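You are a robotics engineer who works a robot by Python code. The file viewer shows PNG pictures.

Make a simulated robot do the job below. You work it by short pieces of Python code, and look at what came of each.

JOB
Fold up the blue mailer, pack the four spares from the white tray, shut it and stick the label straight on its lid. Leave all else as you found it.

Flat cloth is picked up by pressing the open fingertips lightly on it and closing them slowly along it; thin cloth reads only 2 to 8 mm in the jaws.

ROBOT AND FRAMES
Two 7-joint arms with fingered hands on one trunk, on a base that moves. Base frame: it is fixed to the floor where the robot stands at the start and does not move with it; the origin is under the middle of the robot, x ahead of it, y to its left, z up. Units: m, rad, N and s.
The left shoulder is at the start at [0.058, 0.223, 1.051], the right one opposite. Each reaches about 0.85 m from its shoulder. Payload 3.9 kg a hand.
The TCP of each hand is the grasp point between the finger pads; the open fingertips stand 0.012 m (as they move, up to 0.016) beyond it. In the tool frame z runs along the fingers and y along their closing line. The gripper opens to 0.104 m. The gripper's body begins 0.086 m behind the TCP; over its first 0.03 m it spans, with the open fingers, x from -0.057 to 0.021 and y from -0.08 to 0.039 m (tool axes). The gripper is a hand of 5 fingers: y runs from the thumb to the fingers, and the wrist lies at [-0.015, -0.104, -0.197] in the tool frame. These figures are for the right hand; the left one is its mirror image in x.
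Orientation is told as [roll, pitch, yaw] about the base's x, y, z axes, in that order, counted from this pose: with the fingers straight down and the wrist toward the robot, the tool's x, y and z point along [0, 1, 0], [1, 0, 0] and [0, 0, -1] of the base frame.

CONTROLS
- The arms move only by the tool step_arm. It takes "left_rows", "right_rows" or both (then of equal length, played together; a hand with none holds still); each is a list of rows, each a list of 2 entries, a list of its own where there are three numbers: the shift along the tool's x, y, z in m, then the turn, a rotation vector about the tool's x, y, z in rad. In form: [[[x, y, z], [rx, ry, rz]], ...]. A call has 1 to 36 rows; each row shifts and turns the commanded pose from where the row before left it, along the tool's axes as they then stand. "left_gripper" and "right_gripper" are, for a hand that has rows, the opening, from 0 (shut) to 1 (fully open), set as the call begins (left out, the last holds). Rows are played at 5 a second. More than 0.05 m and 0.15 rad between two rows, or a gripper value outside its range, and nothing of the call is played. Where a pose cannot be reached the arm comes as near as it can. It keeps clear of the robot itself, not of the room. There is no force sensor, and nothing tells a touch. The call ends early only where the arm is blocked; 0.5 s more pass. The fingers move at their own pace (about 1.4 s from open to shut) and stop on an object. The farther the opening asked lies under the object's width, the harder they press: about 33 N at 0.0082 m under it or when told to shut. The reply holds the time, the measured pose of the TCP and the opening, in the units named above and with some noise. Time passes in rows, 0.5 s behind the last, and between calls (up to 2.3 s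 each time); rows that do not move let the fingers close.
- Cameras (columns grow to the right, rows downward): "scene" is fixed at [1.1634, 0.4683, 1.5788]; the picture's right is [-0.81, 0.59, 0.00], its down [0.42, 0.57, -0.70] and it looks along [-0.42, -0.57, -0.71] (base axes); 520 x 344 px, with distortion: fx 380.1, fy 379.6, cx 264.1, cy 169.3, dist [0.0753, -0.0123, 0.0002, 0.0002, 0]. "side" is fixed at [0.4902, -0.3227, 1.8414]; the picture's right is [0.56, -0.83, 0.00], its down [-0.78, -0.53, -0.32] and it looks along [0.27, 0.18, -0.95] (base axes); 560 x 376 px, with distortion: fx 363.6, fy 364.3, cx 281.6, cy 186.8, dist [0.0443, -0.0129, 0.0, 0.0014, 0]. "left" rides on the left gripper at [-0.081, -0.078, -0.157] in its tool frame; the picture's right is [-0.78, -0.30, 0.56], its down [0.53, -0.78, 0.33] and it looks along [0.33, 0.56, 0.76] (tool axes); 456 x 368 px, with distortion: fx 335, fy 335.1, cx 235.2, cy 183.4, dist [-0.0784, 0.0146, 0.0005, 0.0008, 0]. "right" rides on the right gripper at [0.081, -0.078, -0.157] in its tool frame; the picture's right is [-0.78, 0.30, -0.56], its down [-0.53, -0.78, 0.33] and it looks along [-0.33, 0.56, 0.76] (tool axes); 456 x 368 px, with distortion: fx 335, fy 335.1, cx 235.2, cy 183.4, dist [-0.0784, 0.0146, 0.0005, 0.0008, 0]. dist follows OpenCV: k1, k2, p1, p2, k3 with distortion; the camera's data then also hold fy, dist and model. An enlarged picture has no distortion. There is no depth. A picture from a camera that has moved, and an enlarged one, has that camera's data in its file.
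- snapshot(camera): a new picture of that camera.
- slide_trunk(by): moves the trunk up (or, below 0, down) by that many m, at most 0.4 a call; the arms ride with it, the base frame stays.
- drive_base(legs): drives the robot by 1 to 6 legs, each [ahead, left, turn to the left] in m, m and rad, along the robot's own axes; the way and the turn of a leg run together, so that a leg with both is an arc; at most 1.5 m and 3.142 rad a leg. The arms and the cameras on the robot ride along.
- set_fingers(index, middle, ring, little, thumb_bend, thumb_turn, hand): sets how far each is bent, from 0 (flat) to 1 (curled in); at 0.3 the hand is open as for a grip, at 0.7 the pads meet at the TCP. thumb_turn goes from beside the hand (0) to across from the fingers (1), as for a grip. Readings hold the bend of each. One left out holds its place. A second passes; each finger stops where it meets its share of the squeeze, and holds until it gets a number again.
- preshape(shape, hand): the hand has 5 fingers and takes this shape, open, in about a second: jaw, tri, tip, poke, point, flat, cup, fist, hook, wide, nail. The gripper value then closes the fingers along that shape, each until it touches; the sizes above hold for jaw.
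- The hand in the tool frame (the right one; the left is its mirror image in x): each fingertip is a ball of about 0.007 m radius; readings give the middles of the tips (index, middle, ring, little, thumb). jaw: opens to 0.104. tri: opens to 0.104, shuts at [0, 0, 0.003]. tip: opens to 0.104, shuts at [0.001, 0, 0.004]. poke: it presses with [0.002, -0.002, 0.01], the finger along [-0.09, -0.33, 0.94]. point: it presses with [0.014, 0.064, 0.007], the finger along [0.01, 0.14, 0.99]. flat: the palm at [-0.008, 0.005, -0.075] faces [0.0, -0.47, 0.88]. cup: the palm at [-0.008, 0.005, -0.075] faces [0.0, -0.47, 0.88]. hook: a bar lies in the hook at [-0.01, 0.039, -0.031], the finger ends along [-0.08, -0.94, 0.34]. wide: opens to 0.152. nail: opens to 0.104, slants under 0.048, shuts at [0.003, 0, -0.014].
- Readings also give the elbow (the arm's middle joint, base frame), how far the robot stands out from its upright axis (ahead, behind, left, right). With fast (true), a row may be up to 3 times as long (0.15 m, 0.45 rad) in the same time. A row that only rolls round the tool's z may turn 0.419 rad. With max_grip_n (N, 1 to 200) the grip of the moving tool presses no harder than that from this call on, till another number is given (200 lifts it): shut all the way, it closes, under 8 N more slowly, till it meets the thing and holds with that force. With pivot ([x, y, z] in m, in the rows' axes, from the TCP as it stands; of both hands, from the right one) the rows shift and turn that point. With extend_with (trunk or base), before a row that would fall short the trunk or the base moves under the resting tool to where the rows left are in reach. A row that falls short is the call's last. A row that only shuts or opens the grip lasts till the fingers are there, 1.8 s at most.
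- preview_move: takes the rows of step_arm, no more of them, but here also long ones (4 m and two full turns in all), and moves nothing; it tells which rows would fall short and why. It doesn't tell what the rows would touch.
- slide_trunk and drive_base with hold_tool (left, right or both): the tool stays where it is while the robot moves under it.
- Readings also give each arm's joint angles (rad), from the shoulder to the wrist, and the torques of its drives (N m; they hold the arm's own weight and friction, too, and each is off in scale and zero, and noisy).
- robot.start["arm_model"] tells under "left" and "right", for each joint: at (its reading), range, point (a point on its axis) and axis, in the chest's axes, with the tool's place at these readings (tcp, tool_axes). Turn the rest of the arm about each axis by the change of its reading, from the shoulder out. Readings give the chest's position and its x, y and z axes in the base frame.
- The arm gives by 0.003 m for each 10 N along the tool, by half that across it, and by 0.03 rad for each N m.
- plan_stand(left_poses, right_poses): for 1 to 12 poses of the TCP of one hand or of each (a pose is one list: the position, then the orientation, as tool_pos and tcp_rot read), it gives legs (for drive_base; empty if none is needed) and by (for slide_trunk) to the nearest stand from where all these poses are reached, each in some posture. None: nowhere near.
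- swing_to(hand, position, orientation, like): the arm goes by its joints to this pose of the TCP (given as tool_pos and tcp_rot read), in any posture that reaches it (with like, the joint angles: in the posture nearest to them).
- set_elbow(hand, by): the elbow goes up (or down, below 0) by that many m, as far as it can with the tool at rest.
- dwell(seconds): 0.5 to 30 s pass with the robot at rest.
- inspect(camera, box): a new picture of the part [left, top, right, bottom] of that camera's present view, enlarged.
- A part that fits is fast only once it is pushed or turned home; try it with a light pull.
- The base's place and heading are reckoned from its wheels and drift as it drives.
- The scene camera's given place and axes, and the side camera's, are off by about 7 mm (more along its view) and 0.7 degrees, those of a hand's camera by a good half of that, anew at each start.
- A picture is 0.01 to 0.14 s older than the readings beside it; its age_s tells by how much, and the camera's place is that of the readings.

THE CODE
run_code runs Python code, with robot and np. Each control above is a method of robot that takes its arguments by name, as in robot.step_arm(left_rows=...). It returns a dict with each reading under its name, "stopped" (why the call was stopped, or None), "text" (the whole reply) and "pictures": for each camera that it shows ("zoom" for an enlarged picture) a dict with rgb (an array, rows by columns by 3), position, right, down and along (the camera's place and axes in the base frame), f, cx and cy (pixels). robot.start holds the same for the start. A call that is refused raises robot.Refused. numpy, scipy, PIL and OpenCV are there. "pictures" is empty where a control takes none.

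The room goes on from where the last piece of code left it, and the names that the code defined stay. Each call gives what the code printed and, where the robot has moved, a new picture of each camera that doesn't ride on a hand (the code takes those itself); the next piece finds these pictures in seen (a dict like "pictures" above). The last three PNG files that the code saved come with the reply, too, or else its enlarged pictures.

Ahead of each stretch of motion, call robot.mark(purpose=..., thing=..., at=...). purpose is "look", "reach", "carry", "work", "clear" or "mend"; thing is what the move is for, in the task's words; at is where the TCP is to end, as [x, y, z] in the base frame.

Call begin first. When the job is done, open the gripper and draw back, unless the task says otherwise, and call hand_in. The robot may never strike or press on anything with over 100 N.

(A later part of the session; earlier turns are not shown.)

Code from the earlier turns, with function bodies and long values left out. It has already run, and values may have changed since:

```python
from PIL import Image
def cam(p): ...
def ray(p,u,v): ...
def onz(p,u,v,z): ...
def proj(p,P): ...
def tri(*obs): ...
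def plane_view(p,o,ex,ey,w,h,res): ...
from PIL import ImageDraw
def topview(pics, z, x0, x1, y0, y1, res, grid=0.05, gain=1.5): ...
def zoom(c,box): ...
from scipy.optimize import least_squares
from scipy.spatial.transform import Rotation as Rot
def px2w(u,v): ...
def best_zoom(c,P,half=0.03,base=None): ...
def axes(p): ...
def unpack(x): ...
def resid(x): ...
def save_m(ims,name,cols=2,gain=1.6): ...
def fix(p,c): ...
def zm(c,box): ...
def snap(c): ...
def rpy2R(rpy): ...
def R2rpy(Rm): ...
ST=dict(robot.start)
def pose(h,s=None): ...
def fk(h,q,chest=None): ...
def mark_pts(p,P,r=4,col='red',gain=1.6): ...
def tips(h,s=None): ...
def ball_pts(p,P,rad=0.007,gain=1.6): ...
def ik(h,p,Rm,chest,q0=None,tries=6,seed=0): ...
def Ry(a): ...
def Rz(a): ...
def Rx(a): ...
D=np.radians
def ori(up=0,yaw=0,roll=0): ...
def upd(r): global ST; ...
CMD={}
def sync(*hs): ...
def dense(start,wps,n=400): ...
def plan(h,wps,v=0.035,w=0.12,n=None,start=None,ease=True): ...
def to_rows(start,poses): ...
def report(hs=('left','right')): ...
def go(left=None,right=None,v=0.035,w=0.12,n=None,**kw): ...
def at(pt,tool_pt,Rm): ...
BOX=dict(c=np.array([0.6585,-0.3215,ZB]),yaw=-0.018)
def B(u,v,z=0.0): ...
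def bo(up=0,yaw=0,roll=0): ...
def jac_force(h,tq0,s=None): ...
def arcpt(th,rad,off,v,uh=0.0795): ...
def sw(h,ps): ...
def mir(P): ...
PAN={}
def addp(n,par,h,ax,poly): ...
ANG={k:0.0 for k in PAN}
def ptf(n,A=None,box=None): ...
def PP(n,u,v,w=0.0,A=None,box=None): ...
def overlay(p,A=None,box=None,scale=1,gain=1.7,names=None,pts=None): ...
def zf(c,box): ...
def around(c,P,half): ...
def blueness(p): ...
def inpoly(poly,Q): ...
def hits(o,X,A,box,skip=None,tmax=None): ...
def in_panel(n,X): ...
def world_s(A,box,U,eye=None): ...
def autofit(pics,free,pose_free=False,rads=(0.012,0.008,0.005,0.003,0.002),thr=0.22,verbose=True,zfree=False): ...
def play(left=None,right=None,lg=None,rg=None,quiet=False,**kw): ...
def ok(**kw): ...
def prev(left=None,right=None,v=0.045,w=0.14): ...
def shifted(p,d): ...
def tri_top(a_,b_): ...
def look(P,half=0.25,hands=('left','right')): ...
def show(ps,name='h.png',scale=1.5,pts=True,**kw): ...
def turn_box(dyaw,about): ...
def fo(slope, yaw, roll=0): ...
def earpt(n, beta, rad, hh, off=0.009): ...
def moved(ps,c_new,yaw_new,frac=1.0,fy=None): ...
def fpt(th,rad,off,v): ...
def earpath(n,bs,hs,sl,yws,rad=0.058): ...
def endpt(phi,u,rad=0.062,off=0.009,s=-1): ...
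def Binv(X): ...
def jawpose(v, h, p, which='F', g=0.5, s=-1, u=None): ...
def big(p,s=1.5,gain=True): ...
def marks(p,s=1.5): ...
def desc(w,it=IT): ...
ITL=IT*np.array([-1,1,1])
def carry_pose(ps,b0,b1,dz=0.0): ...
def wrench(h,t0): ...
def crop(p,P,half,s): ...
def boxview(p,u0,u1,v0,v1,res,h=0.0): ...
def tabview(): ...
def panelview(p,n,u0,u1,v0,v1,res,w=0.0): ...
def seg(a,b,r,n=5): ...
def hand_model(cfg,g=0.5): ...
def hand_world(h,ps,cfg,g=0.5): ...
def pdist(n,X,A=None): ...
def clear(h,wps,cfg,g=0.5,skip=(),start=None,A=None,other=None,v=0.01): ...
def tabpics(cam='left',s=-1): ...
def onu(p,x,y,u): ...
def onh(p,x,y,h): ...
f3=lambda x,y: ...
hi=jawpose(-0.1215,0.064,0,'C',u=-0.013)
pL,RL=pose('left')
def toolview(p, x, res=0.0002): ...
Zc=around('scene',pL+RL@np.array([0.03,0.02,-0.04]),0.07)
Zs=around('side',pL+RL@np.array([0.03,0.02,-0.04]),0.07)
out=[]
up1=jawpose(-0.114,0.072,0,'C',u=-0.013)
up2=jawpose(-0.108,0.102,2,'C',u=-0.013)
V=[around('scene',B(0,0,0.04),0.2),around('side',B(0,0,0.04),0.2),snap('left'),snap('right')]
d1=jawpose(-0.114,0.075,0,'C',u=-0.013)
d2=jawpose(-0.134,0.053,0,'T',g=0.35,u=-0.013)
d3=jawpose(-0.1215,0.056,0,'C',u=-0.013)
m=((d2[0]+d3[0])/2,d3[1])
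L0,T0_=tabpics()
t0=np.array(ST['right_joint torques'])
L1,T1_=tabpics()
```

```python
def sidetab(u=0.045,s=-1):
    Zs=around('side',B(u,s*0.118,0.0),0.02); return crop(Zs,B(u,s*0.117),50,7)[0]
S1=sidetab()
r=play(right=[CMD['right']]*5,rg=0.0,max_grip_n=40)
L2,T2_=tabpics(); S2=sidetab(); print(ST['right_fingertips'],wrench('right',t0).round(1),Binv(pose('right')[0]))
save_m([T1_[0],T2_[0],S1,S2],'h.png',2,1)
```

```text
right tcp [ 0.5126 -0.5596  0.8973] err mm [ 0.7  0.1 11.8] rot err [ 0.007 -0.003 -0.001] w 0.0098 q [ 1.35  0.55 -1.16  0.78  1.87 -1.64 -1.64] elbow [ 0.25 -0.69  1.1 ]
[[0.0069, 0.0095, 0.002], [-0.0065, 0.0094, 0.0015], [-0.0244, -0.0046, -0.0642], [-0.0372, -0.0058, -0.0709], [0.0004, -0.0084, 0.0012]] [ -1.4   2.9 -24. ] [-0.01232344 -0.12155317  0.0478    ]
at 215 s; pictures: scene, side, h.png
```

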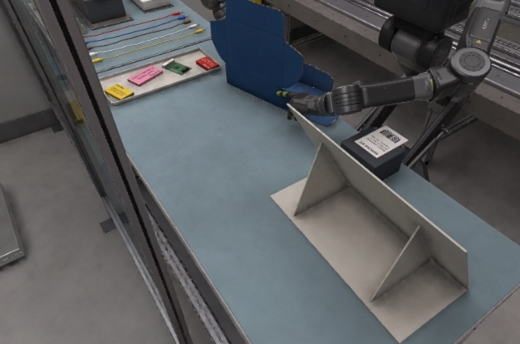

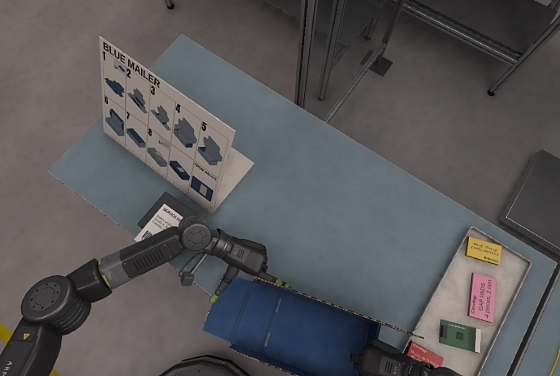

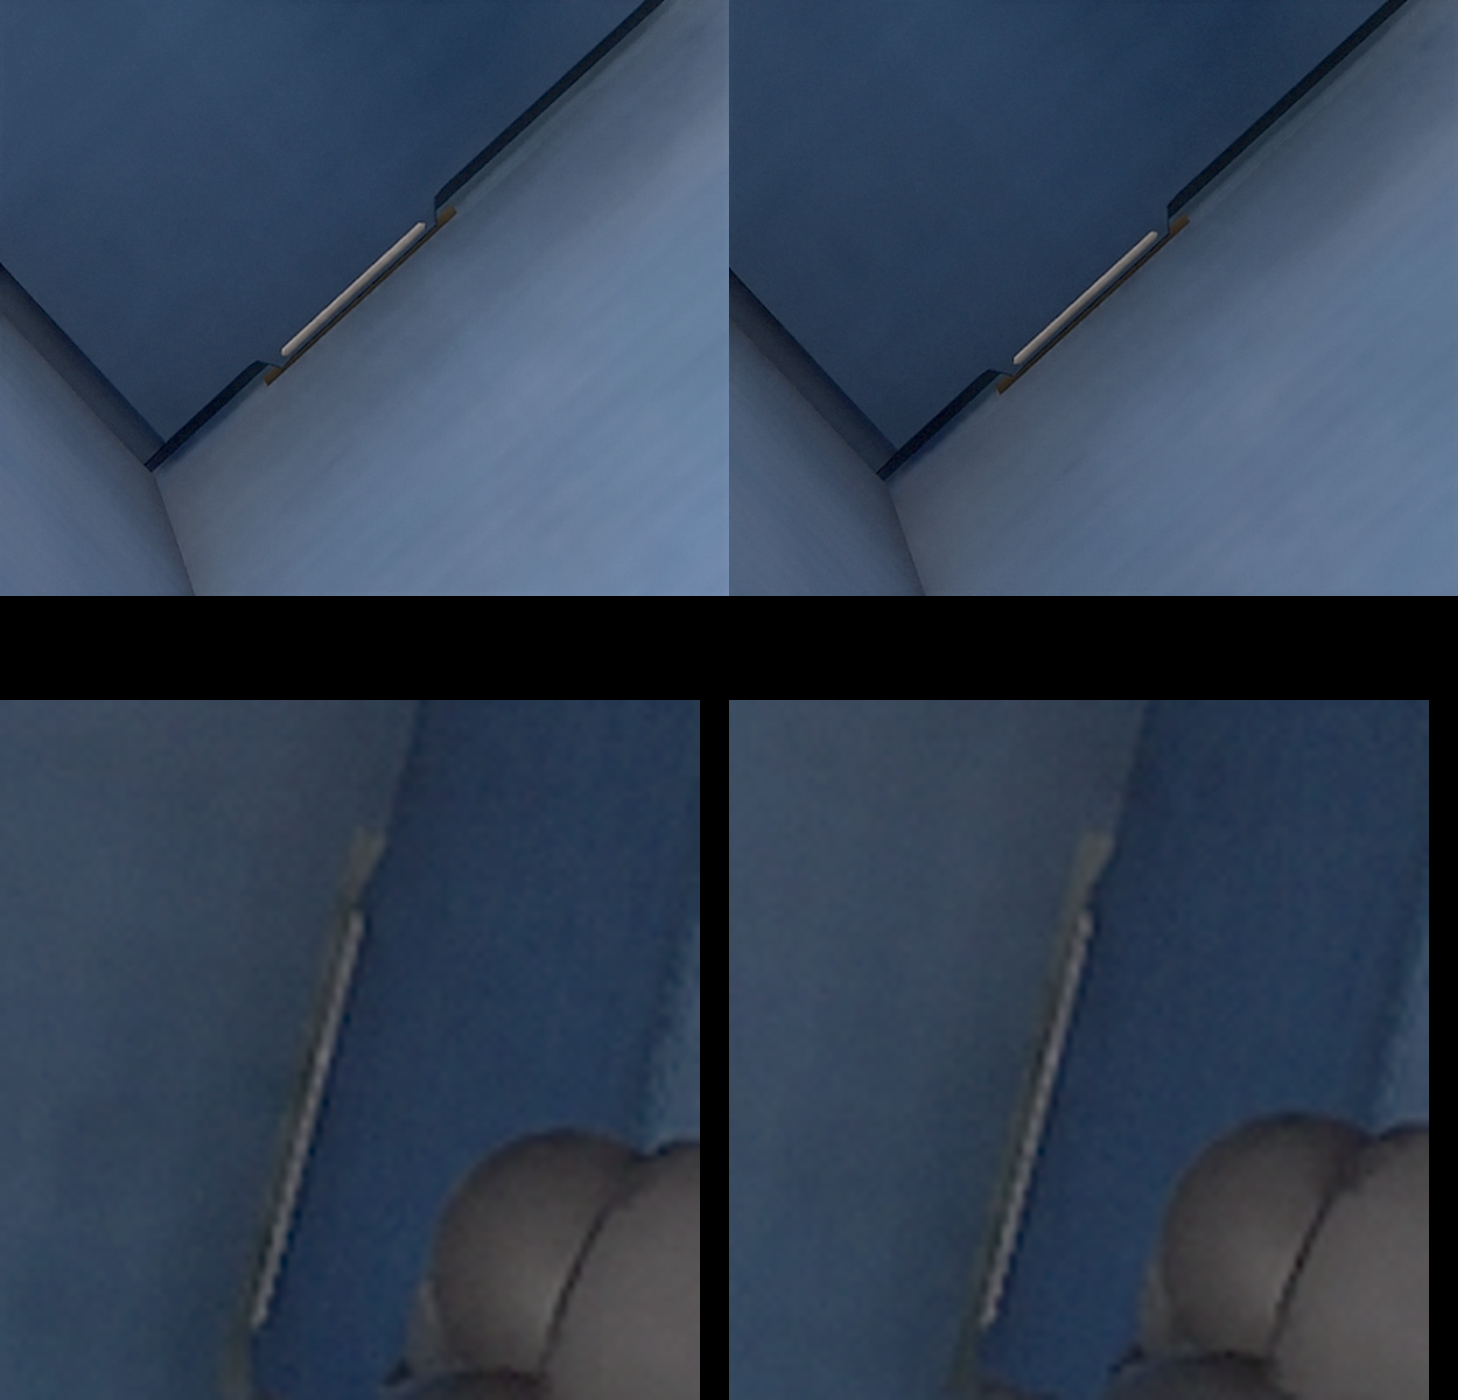

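```python
r=go(right=[(CMD['right'][0]-[0,0,0.009],CMD['right'][1])],v=0.003,rg=0.0,max_grip_n=12)
L3,T3_=tabpics(); S3=sidetab(); print(ST['right_fingertips'],wrench('right',t0).round(1),Binv(pose('right')[0]))
save_m([T2_[0],T3_[0],big(zm('right',[100,130,230,235]),1.6),S3],'h.png',2,1)
```

```text
right tcp [ 0.5137 -0.559   0.8934] err mm [ 1.8  0.7 16.9] rot err [ 0.007 -0.018  0.006] w 0.0122 q [ 1.34  0.55 -1.16  0.78  1.87 -1.63 -1.65] elbow [ 0.25 -0.69  1.09]
[[0.0073, 0.0103, 0.003], [-0.0091, 0.0097, 0.0022], [-0.0252, -0.0038, -0.067], [-0.0368, -0.0046, -0.0706], [0.001, -0.0103, 0.0029]] [ -0.4   2.1 -33.8] [-0.01110552 -0.12125877  0.0439    ]
at 216 s; pictures: scene, side, h.png
```

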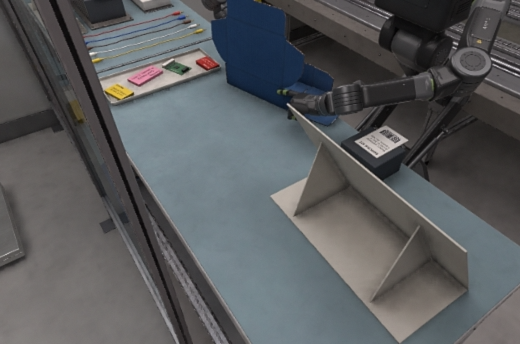

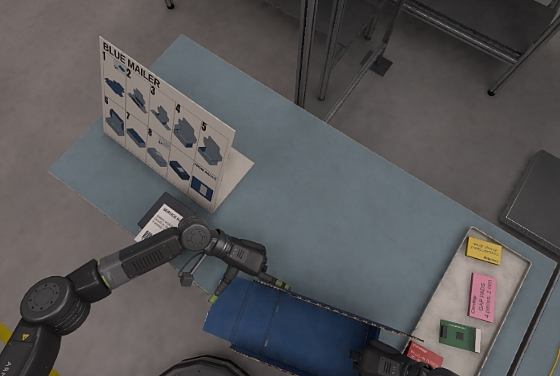

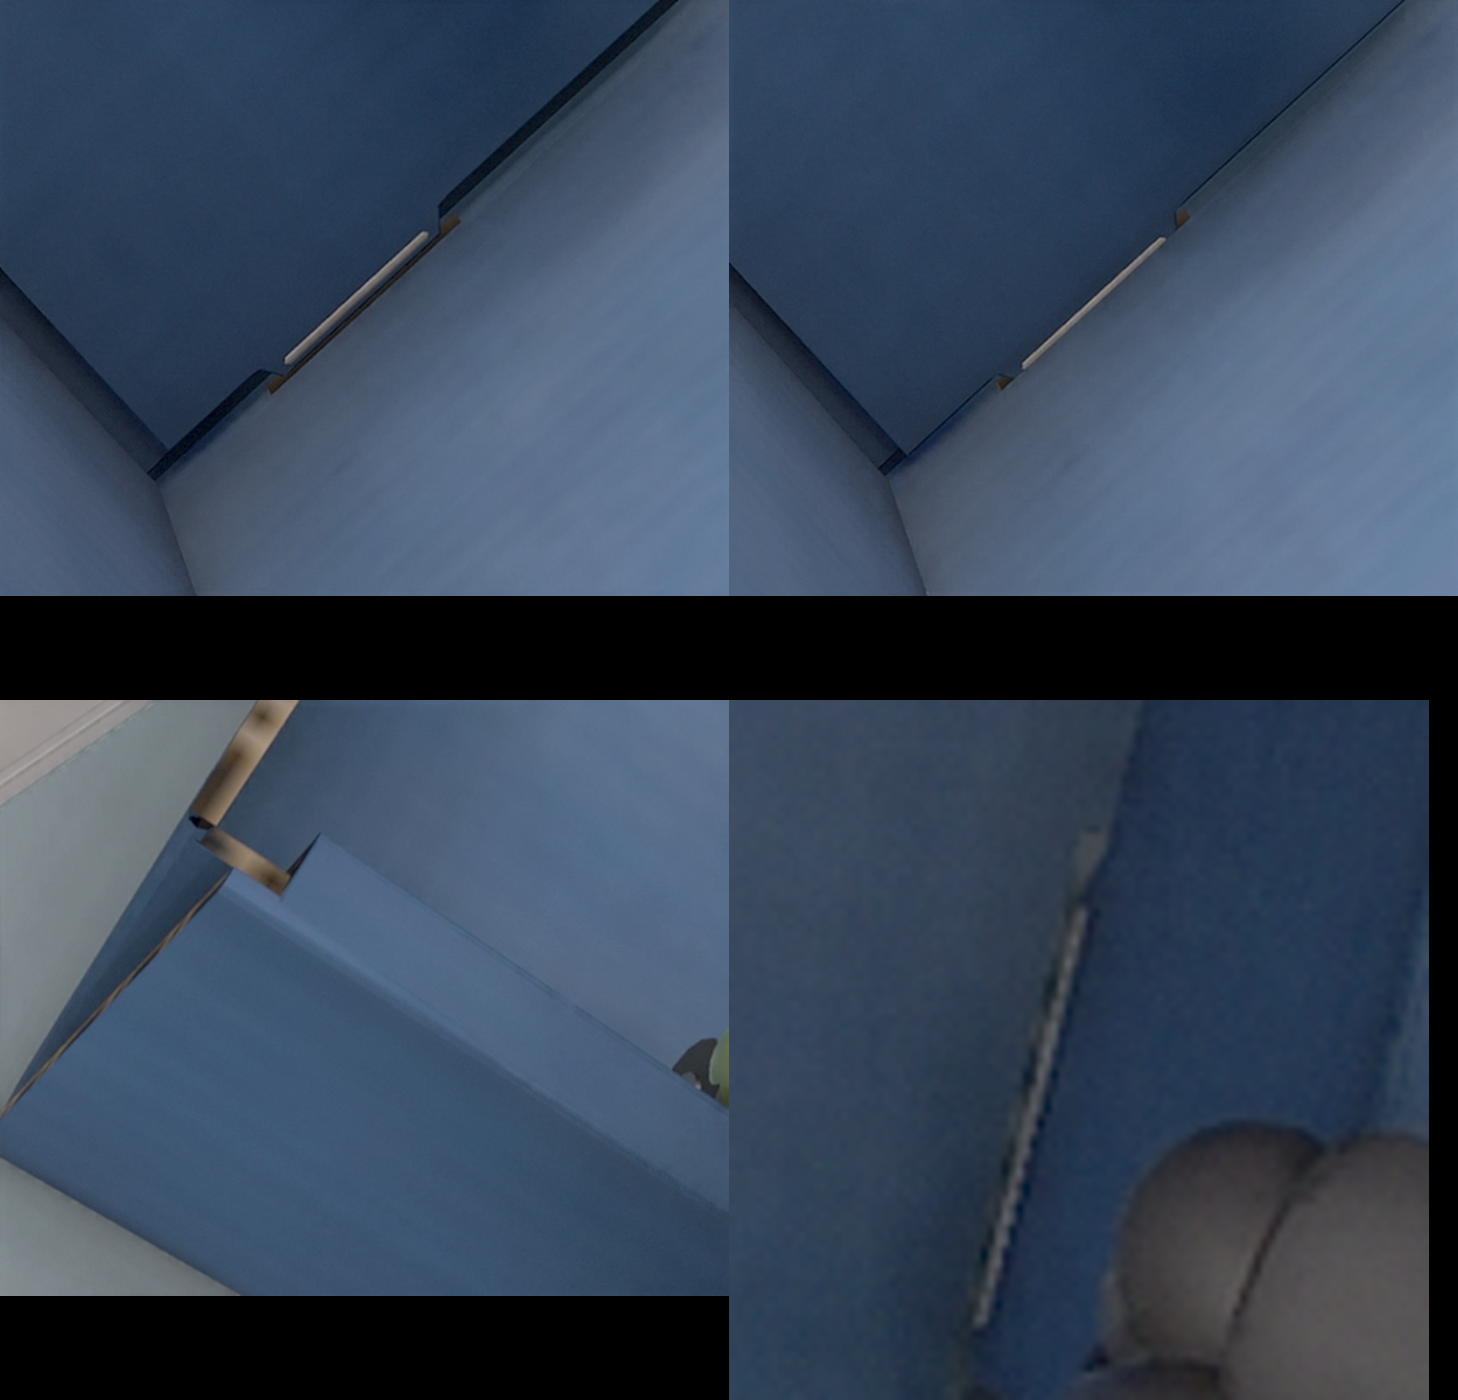

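```python
r=go(right=[(CMD['right'][0]-[0,0,0.004],CMD['right'][1])],v=0.002,rg=0.0,max_grip_n=5)
L4,T4_=tabpics(); print(ST['right_fingertips'],wrench('right',t0).round(1),Binv(pose('right')[0]))
r=play(right=[CMD['right']]*2,rg=0.3,max_grip_n=200)
L5,T5_=tabpics(); S5=sidetab(); print(ST['right_fingertips'],wrench('right',t0).round(1),Binv(pose('right')[0]))
save_m([T4_[0],T5_[0],big(zm('right',[100,130,230,235]),1.6),S5],'h.png',2,1)
```

```text
right tcp [ 0.5142 -0.5579  0.8892] err mm [ 2.3  1.8 16.7] rot err [ 0.008 -0.032  0.005] w 0.0098 q [ 1.34  0.56 -1.16  0.8   1.87 -1.61 -1.66] elbow [ 0.25 -0.69  1.09]
[[0.0084, 0.0104, 0.0041], [-0.0089, 0.0097, 0.0028], [-0.0256, -0.0042, -0.0678], [-0.0374, -0.0064, -0.0697], [0.0009, -0.0116, 0.0023]] [ -1.3   0.1 -34.2] [-0.01033751 -0.12032594  0.0397    ]
right tcp [ 0.5118 -0.5607  0.8726] err mm [-0.1 -1.   0.1] rot err [-0.009 -0.001  0.002] w 0.0333 q [ 1.32  0.55 -1.17  0.78  1.86 -1.61 -1.66] elbow [ 0.25 -0.69  1.08]
[[0.0096, 0.0217, 0.0022], [-0.0098, 0.0233, 0.004], [-0.0253, -0.0067, -0.0535], [-0.0361, -0.0087, -0.0623], [-0.0007, -0.0261, 0.0028]] [ 0.4 -0.1  0.5] [-0.01338119 -0.12240824  0.0231    ]
at 219 s; pictures: scene, side, h.png
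```

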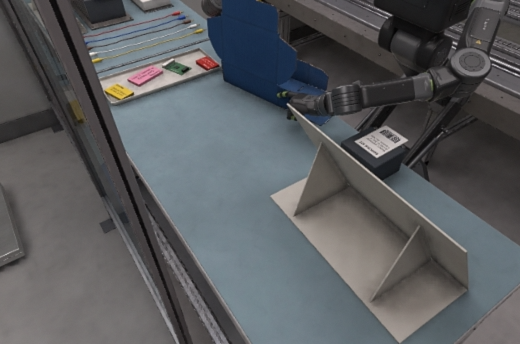

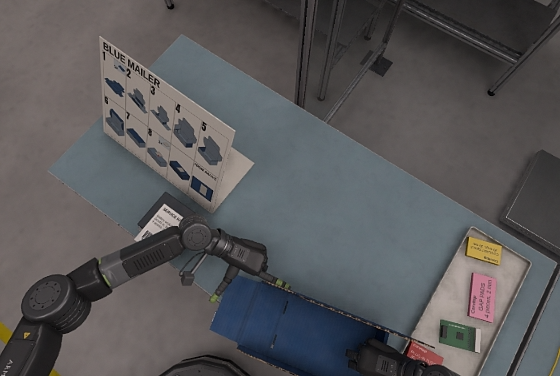

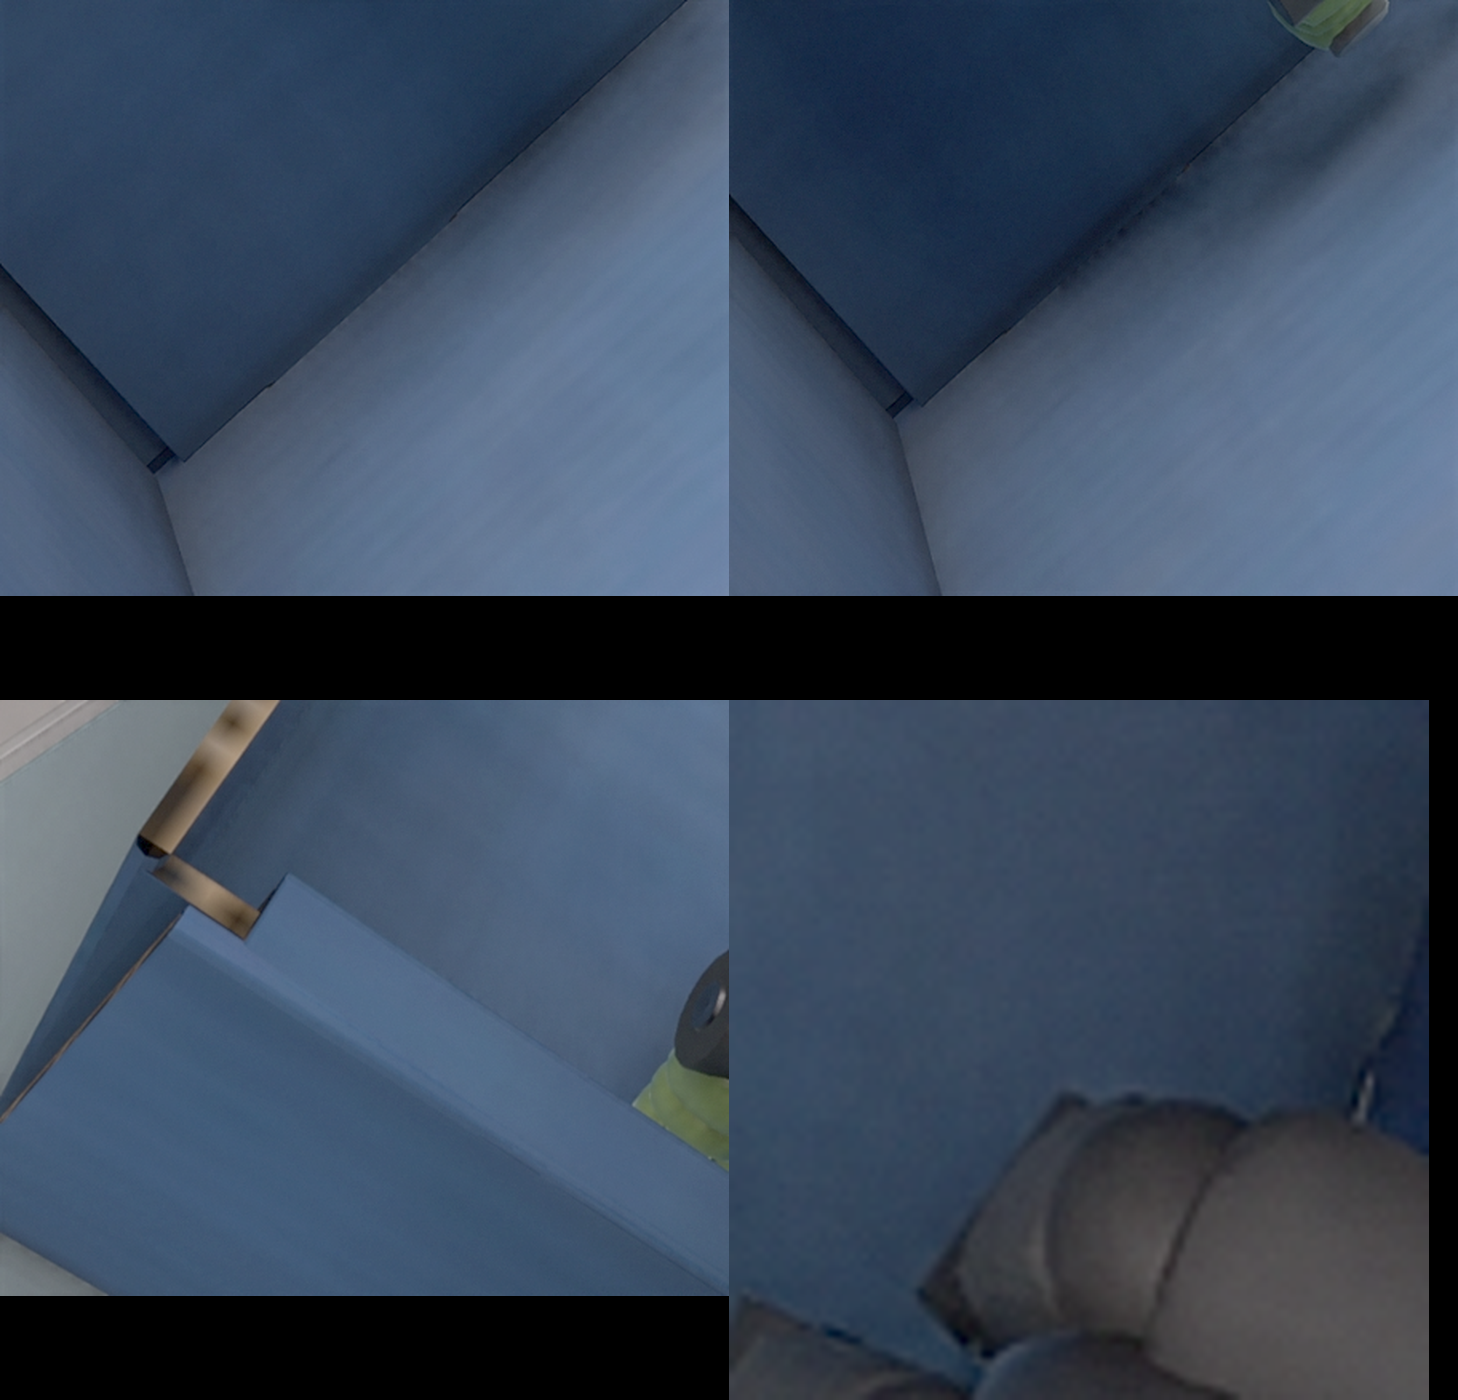

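```python
ANG.update(outR=89,brR=91,inR=89,back=87,front=87)
BOX['c']=BOX['c']+Rz(BOX['yaw'])@np.array([0,-0.013,0])
V=[around('scene',B(0,0,0.04),0.2),around('side',B(0,0,0.04),0.2),snap('left'),snap('right')]
autofit(V,['back','front','outR','lid'],pose_free=True,rads=(0.010,0.008,0.005,0.003,0.002))
show(V); print(Binv(pose('right')[0]),Binv(CMD['left'][0]+CMD['left'][1]@ITL),B(-0.08,0.186),np.degrees(BOX['yaw']))
```

```text
fit {'back': (87.0, 38), 'front': (87.4, 14), 'outR': (88.7, 34), 'lid': (6.5, 0)} box [ 0.4943 -0.4566  0.8495] 0.237 n [101, 32, 20, 96] med mm 0.51
[-0.00739601 -0.10530404  0.0231    ] [0.08961666 0.12504733 0.052     ] [ 0.37281846 -0.29459192  0.8495    ] 13.581794330896157
at 219 s; pictures: h.png
```

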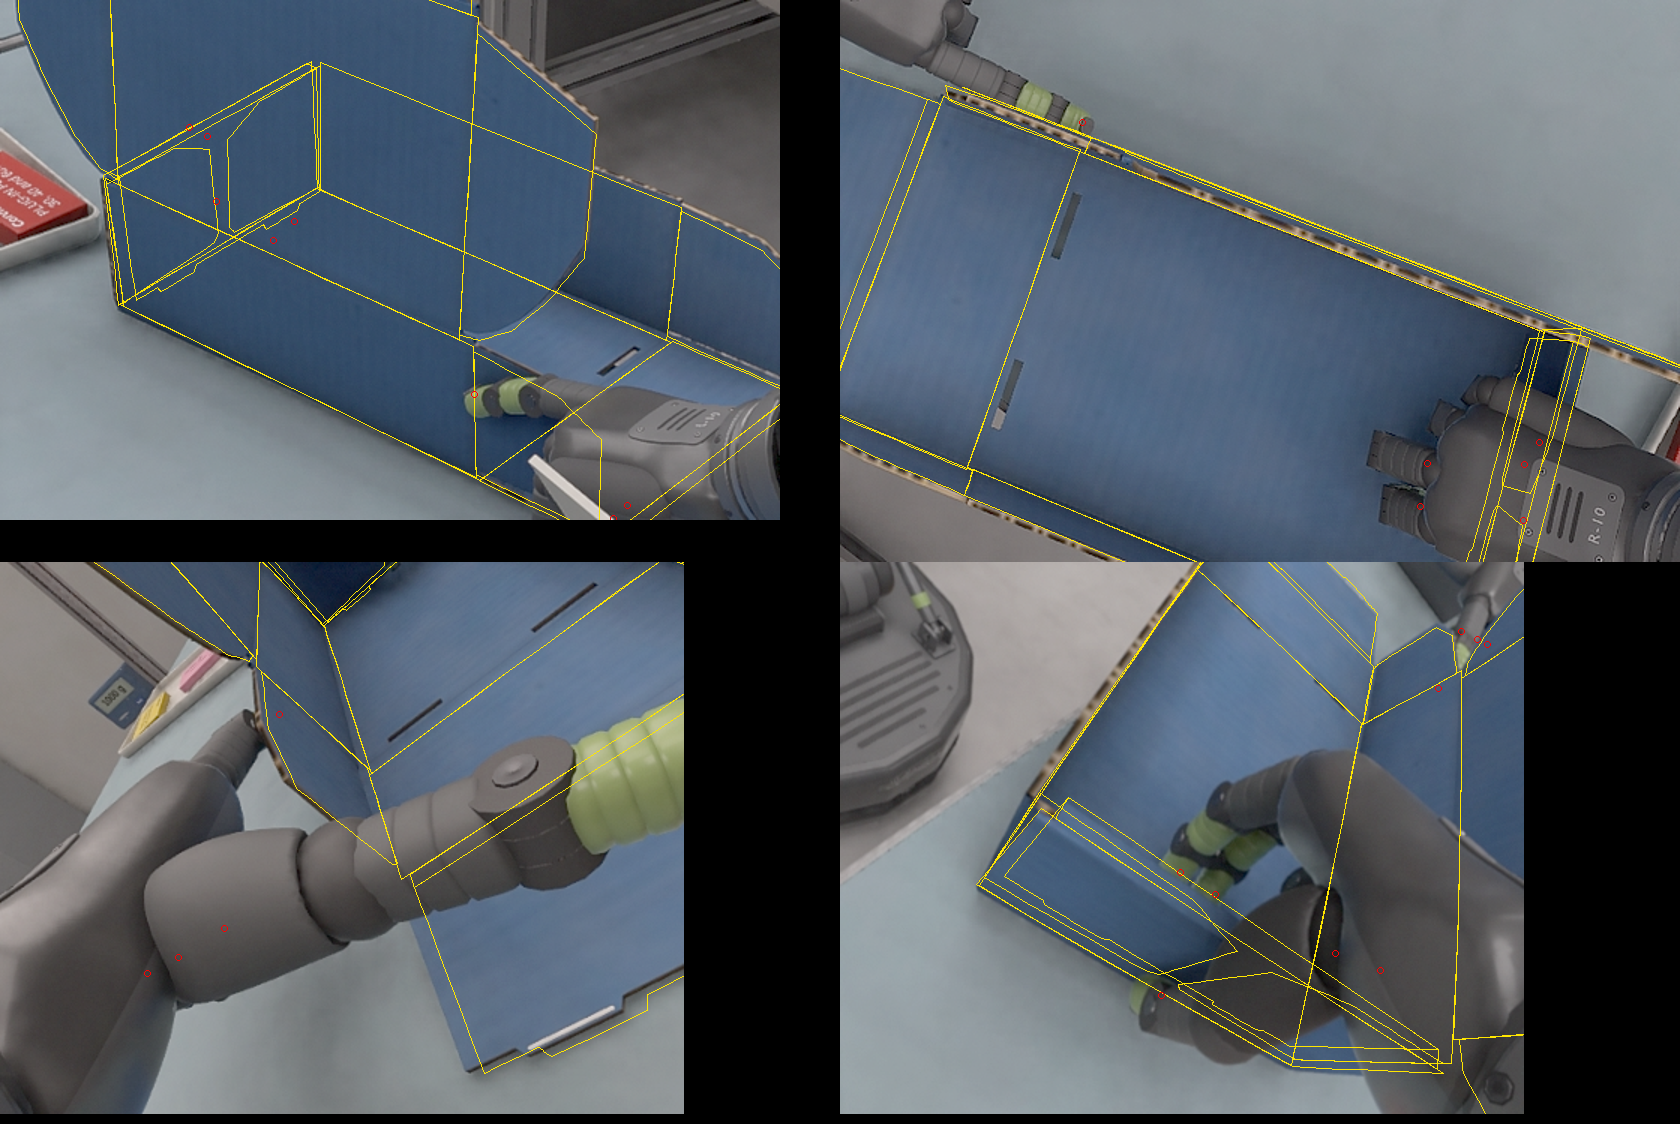

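```python
ANG['lid']=6
def earpathL(n,bs,hs,sl,yws,rad=0.055): return [at(earpt(n,be,rad,hh),ITL,fo(s_,yw)) for be,hh,s_,yw in zip(bs,hs,sl,yws)]
hold=[jawpose(-0.1065,0.06,0,'C',u=-0.008),jawpose(-0.10,0.102,0,'C',u=-0.008),(B(-0.008,-0.060,0.102),bo(0,86)),(B(-0.008,-0.047,0.06),bo(0,84)),(B(-0.008,-0.047,0.022),bo(0,84))]
hold2=[(B(-0.008,-0.047,0.0075),bo(0,84))]
lb0=[at(B(0.098,0.150,0.05),ITL,fo(28,-90)),at(B(0.097,0.174,0.046),ITL,fo(34,-86))]
BS=[0,25,50,75,100,120,137]
lb=earpathL('beL',BS,[0.045,0.045,0.046,0.048,0.05,0.05,0.05],[35,44,56,66,72,72,72],[-85,-78,-64,-48,-36,-31,-30])
print([desc(w,ITL) for w in lb])
RH=hand_world('right',hold2[0],'jaw',0.4)
print(clear('right',hold[1:],'jaw',0.4,start=hold[0]))
print(clear('left',lb0,'index'),clear('left',lb,'index',skip=('beL',),start=lb0[-1],other=RH))
for be,w in zip(BS,lb):
    A=dict(ANG); A['beL']=be; X,rr,Nn=hand_world('left',w,'index'); d=pdist('beL',X,A)-rr-0.001; print(be,round(d.min(),4),Nn[d.argmin()],round(sw('left',w),3))
print(ok(left=lb0+lb),ok(right=hold+hold2))
```

```text
[(array([0.09 , 0.176, 0.044]), 35, -85), (array([0.066, 0.174, 0.046]), 44, -78), (array([0.045, 0.163, 0.048]), 56, -64), (array([0.031, 0.144, 0.051]), 66, -48), (array([0.026, 0.12 , 0.053]), 72, -36), (array([0.03 , 0.101, 0.053]), 72, -31), (array([0.038, 0.087, 0.052]), 72, -30)]
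{'feR': ('0.005', 'thumb', '0'), 'beR': ('0.0118', 'thumb', '0'), 'outR': ('-0.0007', 'thumb', '1'), 'brR': ('-0.0007', 'thumb', '1'), 'inR': ('0.0063', 'thumb', '1'), 'floor': ('0.008', 'fing', '16'), 'bench': ('0.011', 'fing', '16')}
{'back': ('0.0077', 'tip', '0'), 'beL': ('-0.001', 'index', '0')} {}
0 -0.0017 tip 0.528
25 0.001 tip 0.483
50 0.001 tip 0.45
75 0.001 tip 0.456
100 0.001 tip 0.483
120 0.001 tip 0.496
137 0.001 tip 0.511
preview(12): ['every row is in reach']
preview(7): ['every row is in reach']
True True
at 219 s; pictures: scene, side
```

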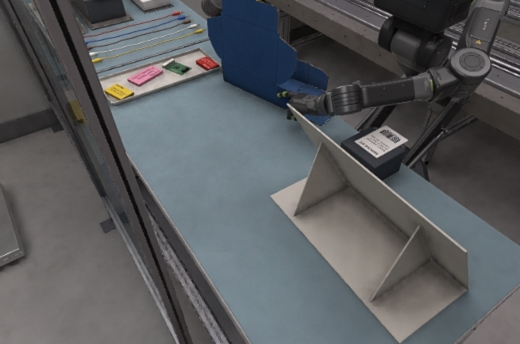

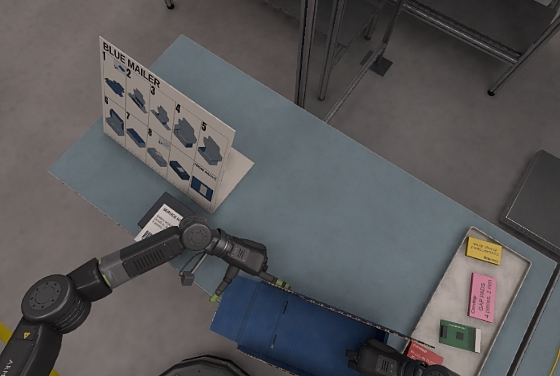

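```python
hold=[jawpose(-0.108,0.06,0,'C',u=-0.008),jawpose(-0.107,0.098,0,'C',u=-0.008),(B(-0.008,-0.085,0.108),bo(0,88)),(B(-0.008,-0.055,0.100),bo(0,86)),(B(-0.008,-0.047,0.06),bo(0,84)),(B(-0.008,-0.047,0.022),bo(0,84))]
robot.mark(purpose="reach",thing="floor of the mailer",at=list(map(float,B(-0.008,-0.047,0.015))))
r=go(left=lb0,right=hold,v=0.028,rg=0.4)
if not r['bad']:
    t0=np.array(ST['right_joint torques'])
    r=go(right=hold2,v=0.008); print(wrench('right',t0).round(1))
V=look(B(0,0.08,0.04),0.18)
autofit(V,['back','front'],pose_free=True,rads=(0.005,0.003,0.002))
lb=earpathL('beL',BS,[0.045,0.045,0.046,0.048,0.05,0.05,0.05],[35,44,56,66,72,72,72],[-85,-78,-64,-48,-36,-31,-30])
if not r['bad'] and np.linalg.norm(BOX['c'][:2]-[0.4943,-0.4566])<0.006:
    robot.mark(purpose="work",thing="left back ear of the mailer",at=list(map(float,lb[-1][0])))
    r=go(left=lb,v=0.02,w=0.09)
    V=look(B(0,0.08,0.04),0.16); ANG['beL']=132
    autofit(V,['back','front','beL'],pose_free=False,rads=(0.012,0.008,0.005,0.003,0.002))
show(V)
```

```text
left tcp [ 0.5289 -0.1707  0.8622] err mm [-1.3 -0.8  0.1] rot err [-0.004  0.004 -0.001] w 0.17 q [ 1.28  0.66 -1.36  1.22  1.92 -0.94 -0.94] elbow [0.24 0.1  1.08]
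right tcp [ 0.4981 -0.5035  0.8742] err mm [0.6 0.7 2.7] rot err [-0.009 -0.008  0.001] w 0.0386 q [ 1.26  0.6  -1.18  1.07  1.84 -1.43 -1.35] elbow [ 0.24 -0.7   1.07]
right tcp [ 0.4973 -0.5022  0.8673] err mm [-0.2  2.  10.3] rot err [-0.006 -0.024  0.004] w 0.0413 q [ 1.25  0.6  -1.17  1.06  1.83 -1.41 -1.37] elbow [ 0.23 -0.7   1.07]
[ -1.6  -1.2 -14.4]
fit {'back': (87.3, 25), 'front': (87.2, 11)} box [ 0.4933 -0.454   0.8495] 0.2197 n [60, 27, 0, 8] med mm 0.32
STOPPED: stopped in row 16 (left hand): the arm was blocked; the commanded pose is now the measured one
NOTE ['stopped in row 16 (left hand): the arm was blocked; the commanded pose is now the measured one']
left tcp [ 0.4229 -0.2836  0.933 ] err mm [-107.3 -113.7   70.9] rot err [0.485 0.475 1.115] w 0.1762 q [ 1.67  0.31 -1.67  1.49  1.48 -1.49  1.07] elbow [ 0.3  -0.01  1.18]
fit {'back': (87.3, 0), 'front': (87.2, 0), 'beL': (132.0, 0)} box [ 0.4933 -0.454   0.8495] 0.2197 n [0, 1, 1, 1] med mm 0.45
at 226 s; pictures: scene, side, h.png
```

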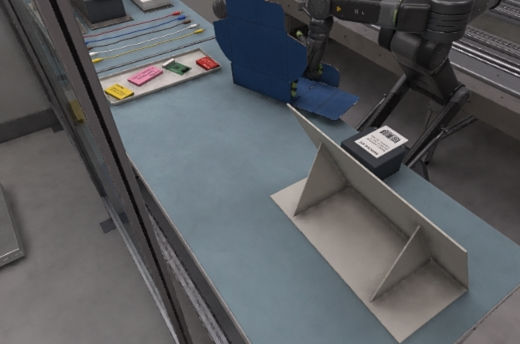

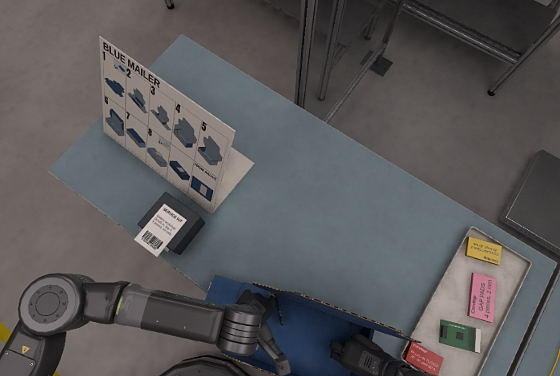

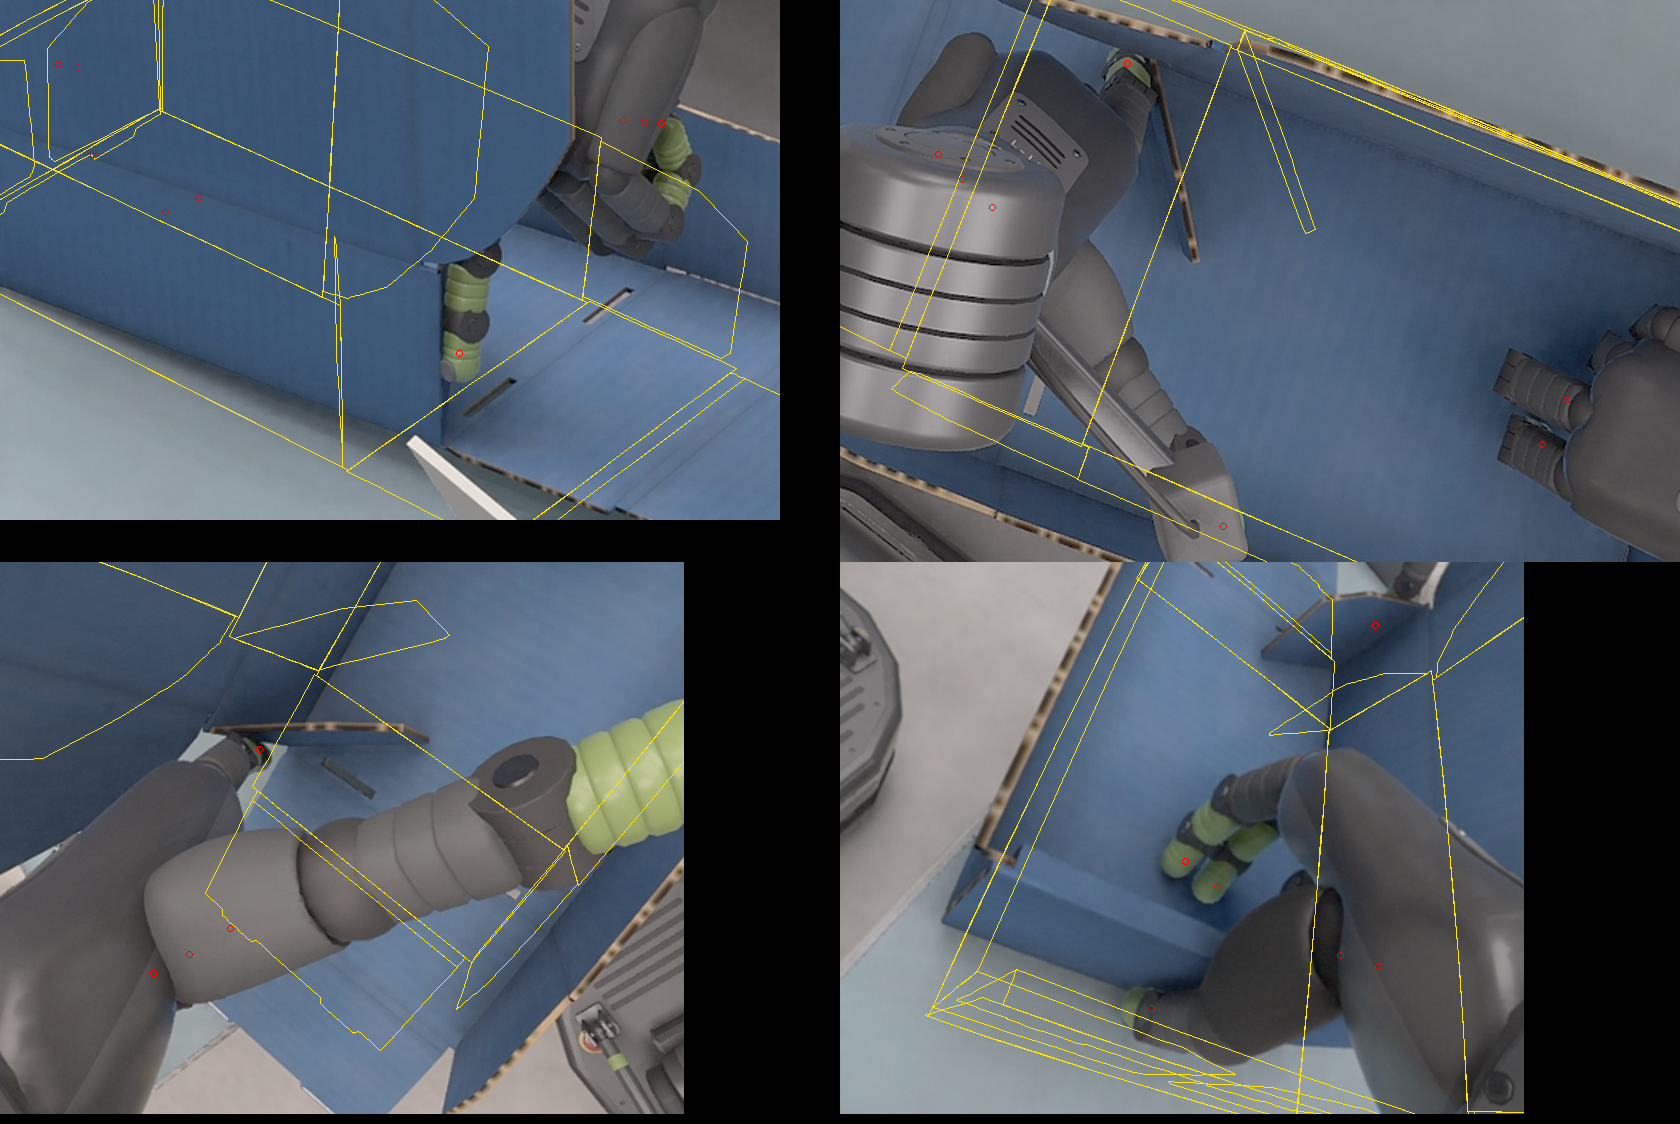

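```python
print(r['text'])
print('left tip',Binv(tips('left')[0]),desc(pose('left'),ITL))
print('right',Binv(pose('right')[0]),[Binv(t).round(4) for t in tips('right')], wrench('right',t0).round(1))
V=look(B(0,0.05,0.06),0.3)
save_m([big(v_,1.5) for v_ in V],'h.png',2,1)
```

```text
time: 226.4
left_tool_pos: [0.4229, -0.2836, 0.933]
left_tcp_rot: [0.076, 0.516, -0.091]
left_width: 0.1762
left_shape: fingers
left_bend: [0.04, 1.0, 1.0, 1.0, 0.0, 0.03]
left_fingertips: [[0.0058, 0.0914, -0.0218], [0.0105, -0.0067, -0.0576], [0.0243, -0.009, -0.062], [0.0358, -0.0105, -0.0665], [-0.1071, -0.0468, -0.0903]]
left_joint angles: [1.669, 0.307, -1.667, 1.491, 1.478, -1.489, 1.072]
left_joint torques: [17.22, -3.88, 10.91, 1.29, 0.76, 2.0, -0.6]
left_elbow: [0.2961, -0.0108, 1.1791]
right_tool_pos: [0.5004, -0.5237, 0.8689]
right_tcp_rot: [-0.011, -0.023, 1.688]
right_width: 0.0424
right_shape: tri
right_bend: [0.52, 0.54, 0.95, 0.96, 0.56, 1.0]
right_fingertips: [[0.0085, 0.0298, 0.0038], [-0.0094, 0.028, 0.004], [-0.0249, -0.007, -0.0562], [-0.0361, -0.0062, -0.0618], [0.0008, -0.0308, 0.0036]]
right_joint angles: [1.243, 0.609, -1.145, 1.016, 1.861, -1.44, -1.412]
right_joint torques: [19.95, -1.64, 3.88, 5.42, 0.97, 0.53, 0.29]
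right_elbow: [0.2308, -0.7076, 1.0721]
left joints allow a turn about the tool's z of: [1.92, -1.571]
trunk travel left (down, up): [-0.282, 0.11]
robot x, y, heading: [-0.0478, -0.3074, -0.012]
stands out: [0.627, 0.377, 0.368, 0.47]
chest position: [-0.0614, -0.3081, 1.1661]
chest axes: [[0.9988, -0.015, -0.0472], [0.015, 0.9999, 0.0012], [0.0472, -0.0019, 0.9989]]
stopped in row 16 (left hand): the arm was blocked; the commanded pose is now the measured one
left tip [0.05584849 0.15792838 0.05769273] (array([0.056, 0.139, 0.053]), 70, -9)
right [-0.00821267 -0.06957097  0.0194    ] [array([-0.0136, -0.039 ,  0.0162]), array([ 0.0041, -0.0426,  0.0161]), array([ 0.0151, -0.0803,  0.0757]), array([ 0.0262, -0.0808,  0.0814]), array([-0.0121, -0.1   ,  0.0151])] [-4.   5.   1.8]
at 226 s; pictures: h.png
```

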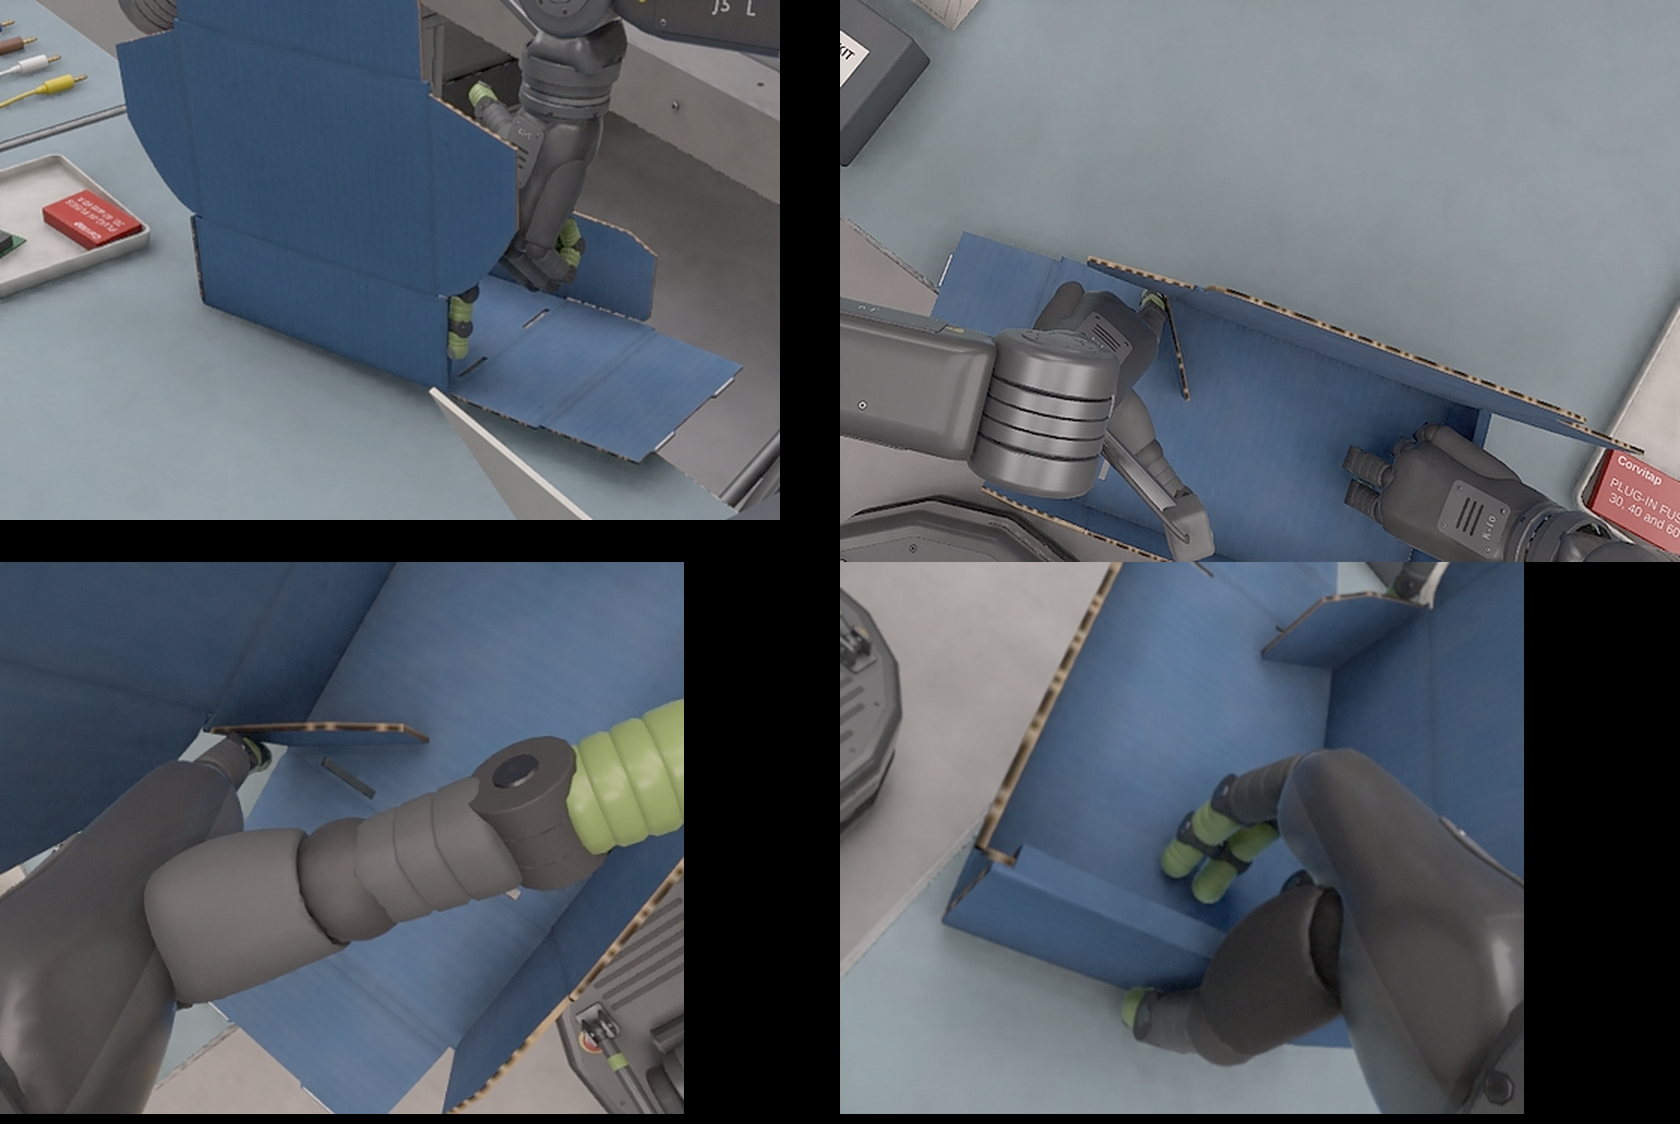

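```python
def boxR(box): return Rz(box['yaw'])@Rot.from_rotvec(np.r_[box.get('tl',[0,0]),0]).as_matrix()
def ptf(n,A=None,box=None):
    A=A or ANG; box=box or BOX; p=PAN[n]
    if p['par'] is None: return boxR(box),np.array(box['c'],float)
    Rp,tp=ptf(p['par'],A,box); Rm=Rot.from_rotvec(p['ax']*D(A[n])).as_matrix()
    return Rp@Rm, tp+Rp@(p['h']-Rm@p['h'])
def manfit(obs,free=(),tilt=True):
    def mk(x):
        A=dict(ANG); A.update(zip(free,x[6:])); return A,dict(c=np.r_[x[0],x[1],x[2] if tilt else 0.8495],yaw=x[3],tl=np.array(x[4:6])*tilt)
    def f(x):
        A,b=mk(x); return np.concatenate([(proj(p,np.array([PP(n,u,v,0,A,b)]))[0]-np.array(px))*np.linalg.norm(p['position']-b['c'])/p['f']*1000 for p,n,u,v,px in obs])
    s=least_squares(f,np.r_[BOX['c'],BOX['yaw'],0,0,[ANG[k] for k in free]],x_scale=[.01]*3+[.05]*3+[5]*len(free)); A,b=mk(s.x); ANG.update(A); BOX.update(b)
    print('c',b['c'].round(4),'yaw',np.degrees(b['yaw']).round(1),'tilt',np.degrees(b['tl']).round(1),{k:round(A[k],1) for k in free},'res mm',s.fun.round(1))
px=lambda x,y,ox=0,oy=0:((x-ox)/1.5,(y-oy)/1.5)
obs=[(V[0],'floor',0.079,0.1207,px(450,386)),(V[0],'floor',0.079,-0.1235,px(203,300)),(V[0],'inL',-0.0735,0.279,px(741,364)),(V[0],'inL',0.0735,0.279,px(637,460)),
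     (V[1],'inL',0.0735,0.279,px(965,232,840)),(V[3],'floor',-0.080,-0.1245,px(944,918,840,562)),(V[3],'floor',0.078,0.12,px(1333,668,840,562)),(V[2],'floor',-0.078,0.1207,px(552,928,0,562)),
     (V[2],'beL',0.1365,0.1955,px(402,725,0,562)),(V[1],'beL',0.1365,0.1955,px(1189,398,840))]
manfit(obs,['beL','outL'])
show(V)
```

```text
c [ 0.4734 -0.4253  0.8602] yaw 14.8 tilt [ 4.9 -0.3] {'beL': np.float64(120.6), 'outL': np.float64(-2.7)} res mm [-1.9  1.2  1.4 -0.4  2.   0.7  0.6 -0.  -1.3 -0.9 -1.8  1.3  1.5 -1.2
  2.5 -1.8 -2.1 -2.3 -2.7  0.1]
at 226 s; pictures: h.png
```

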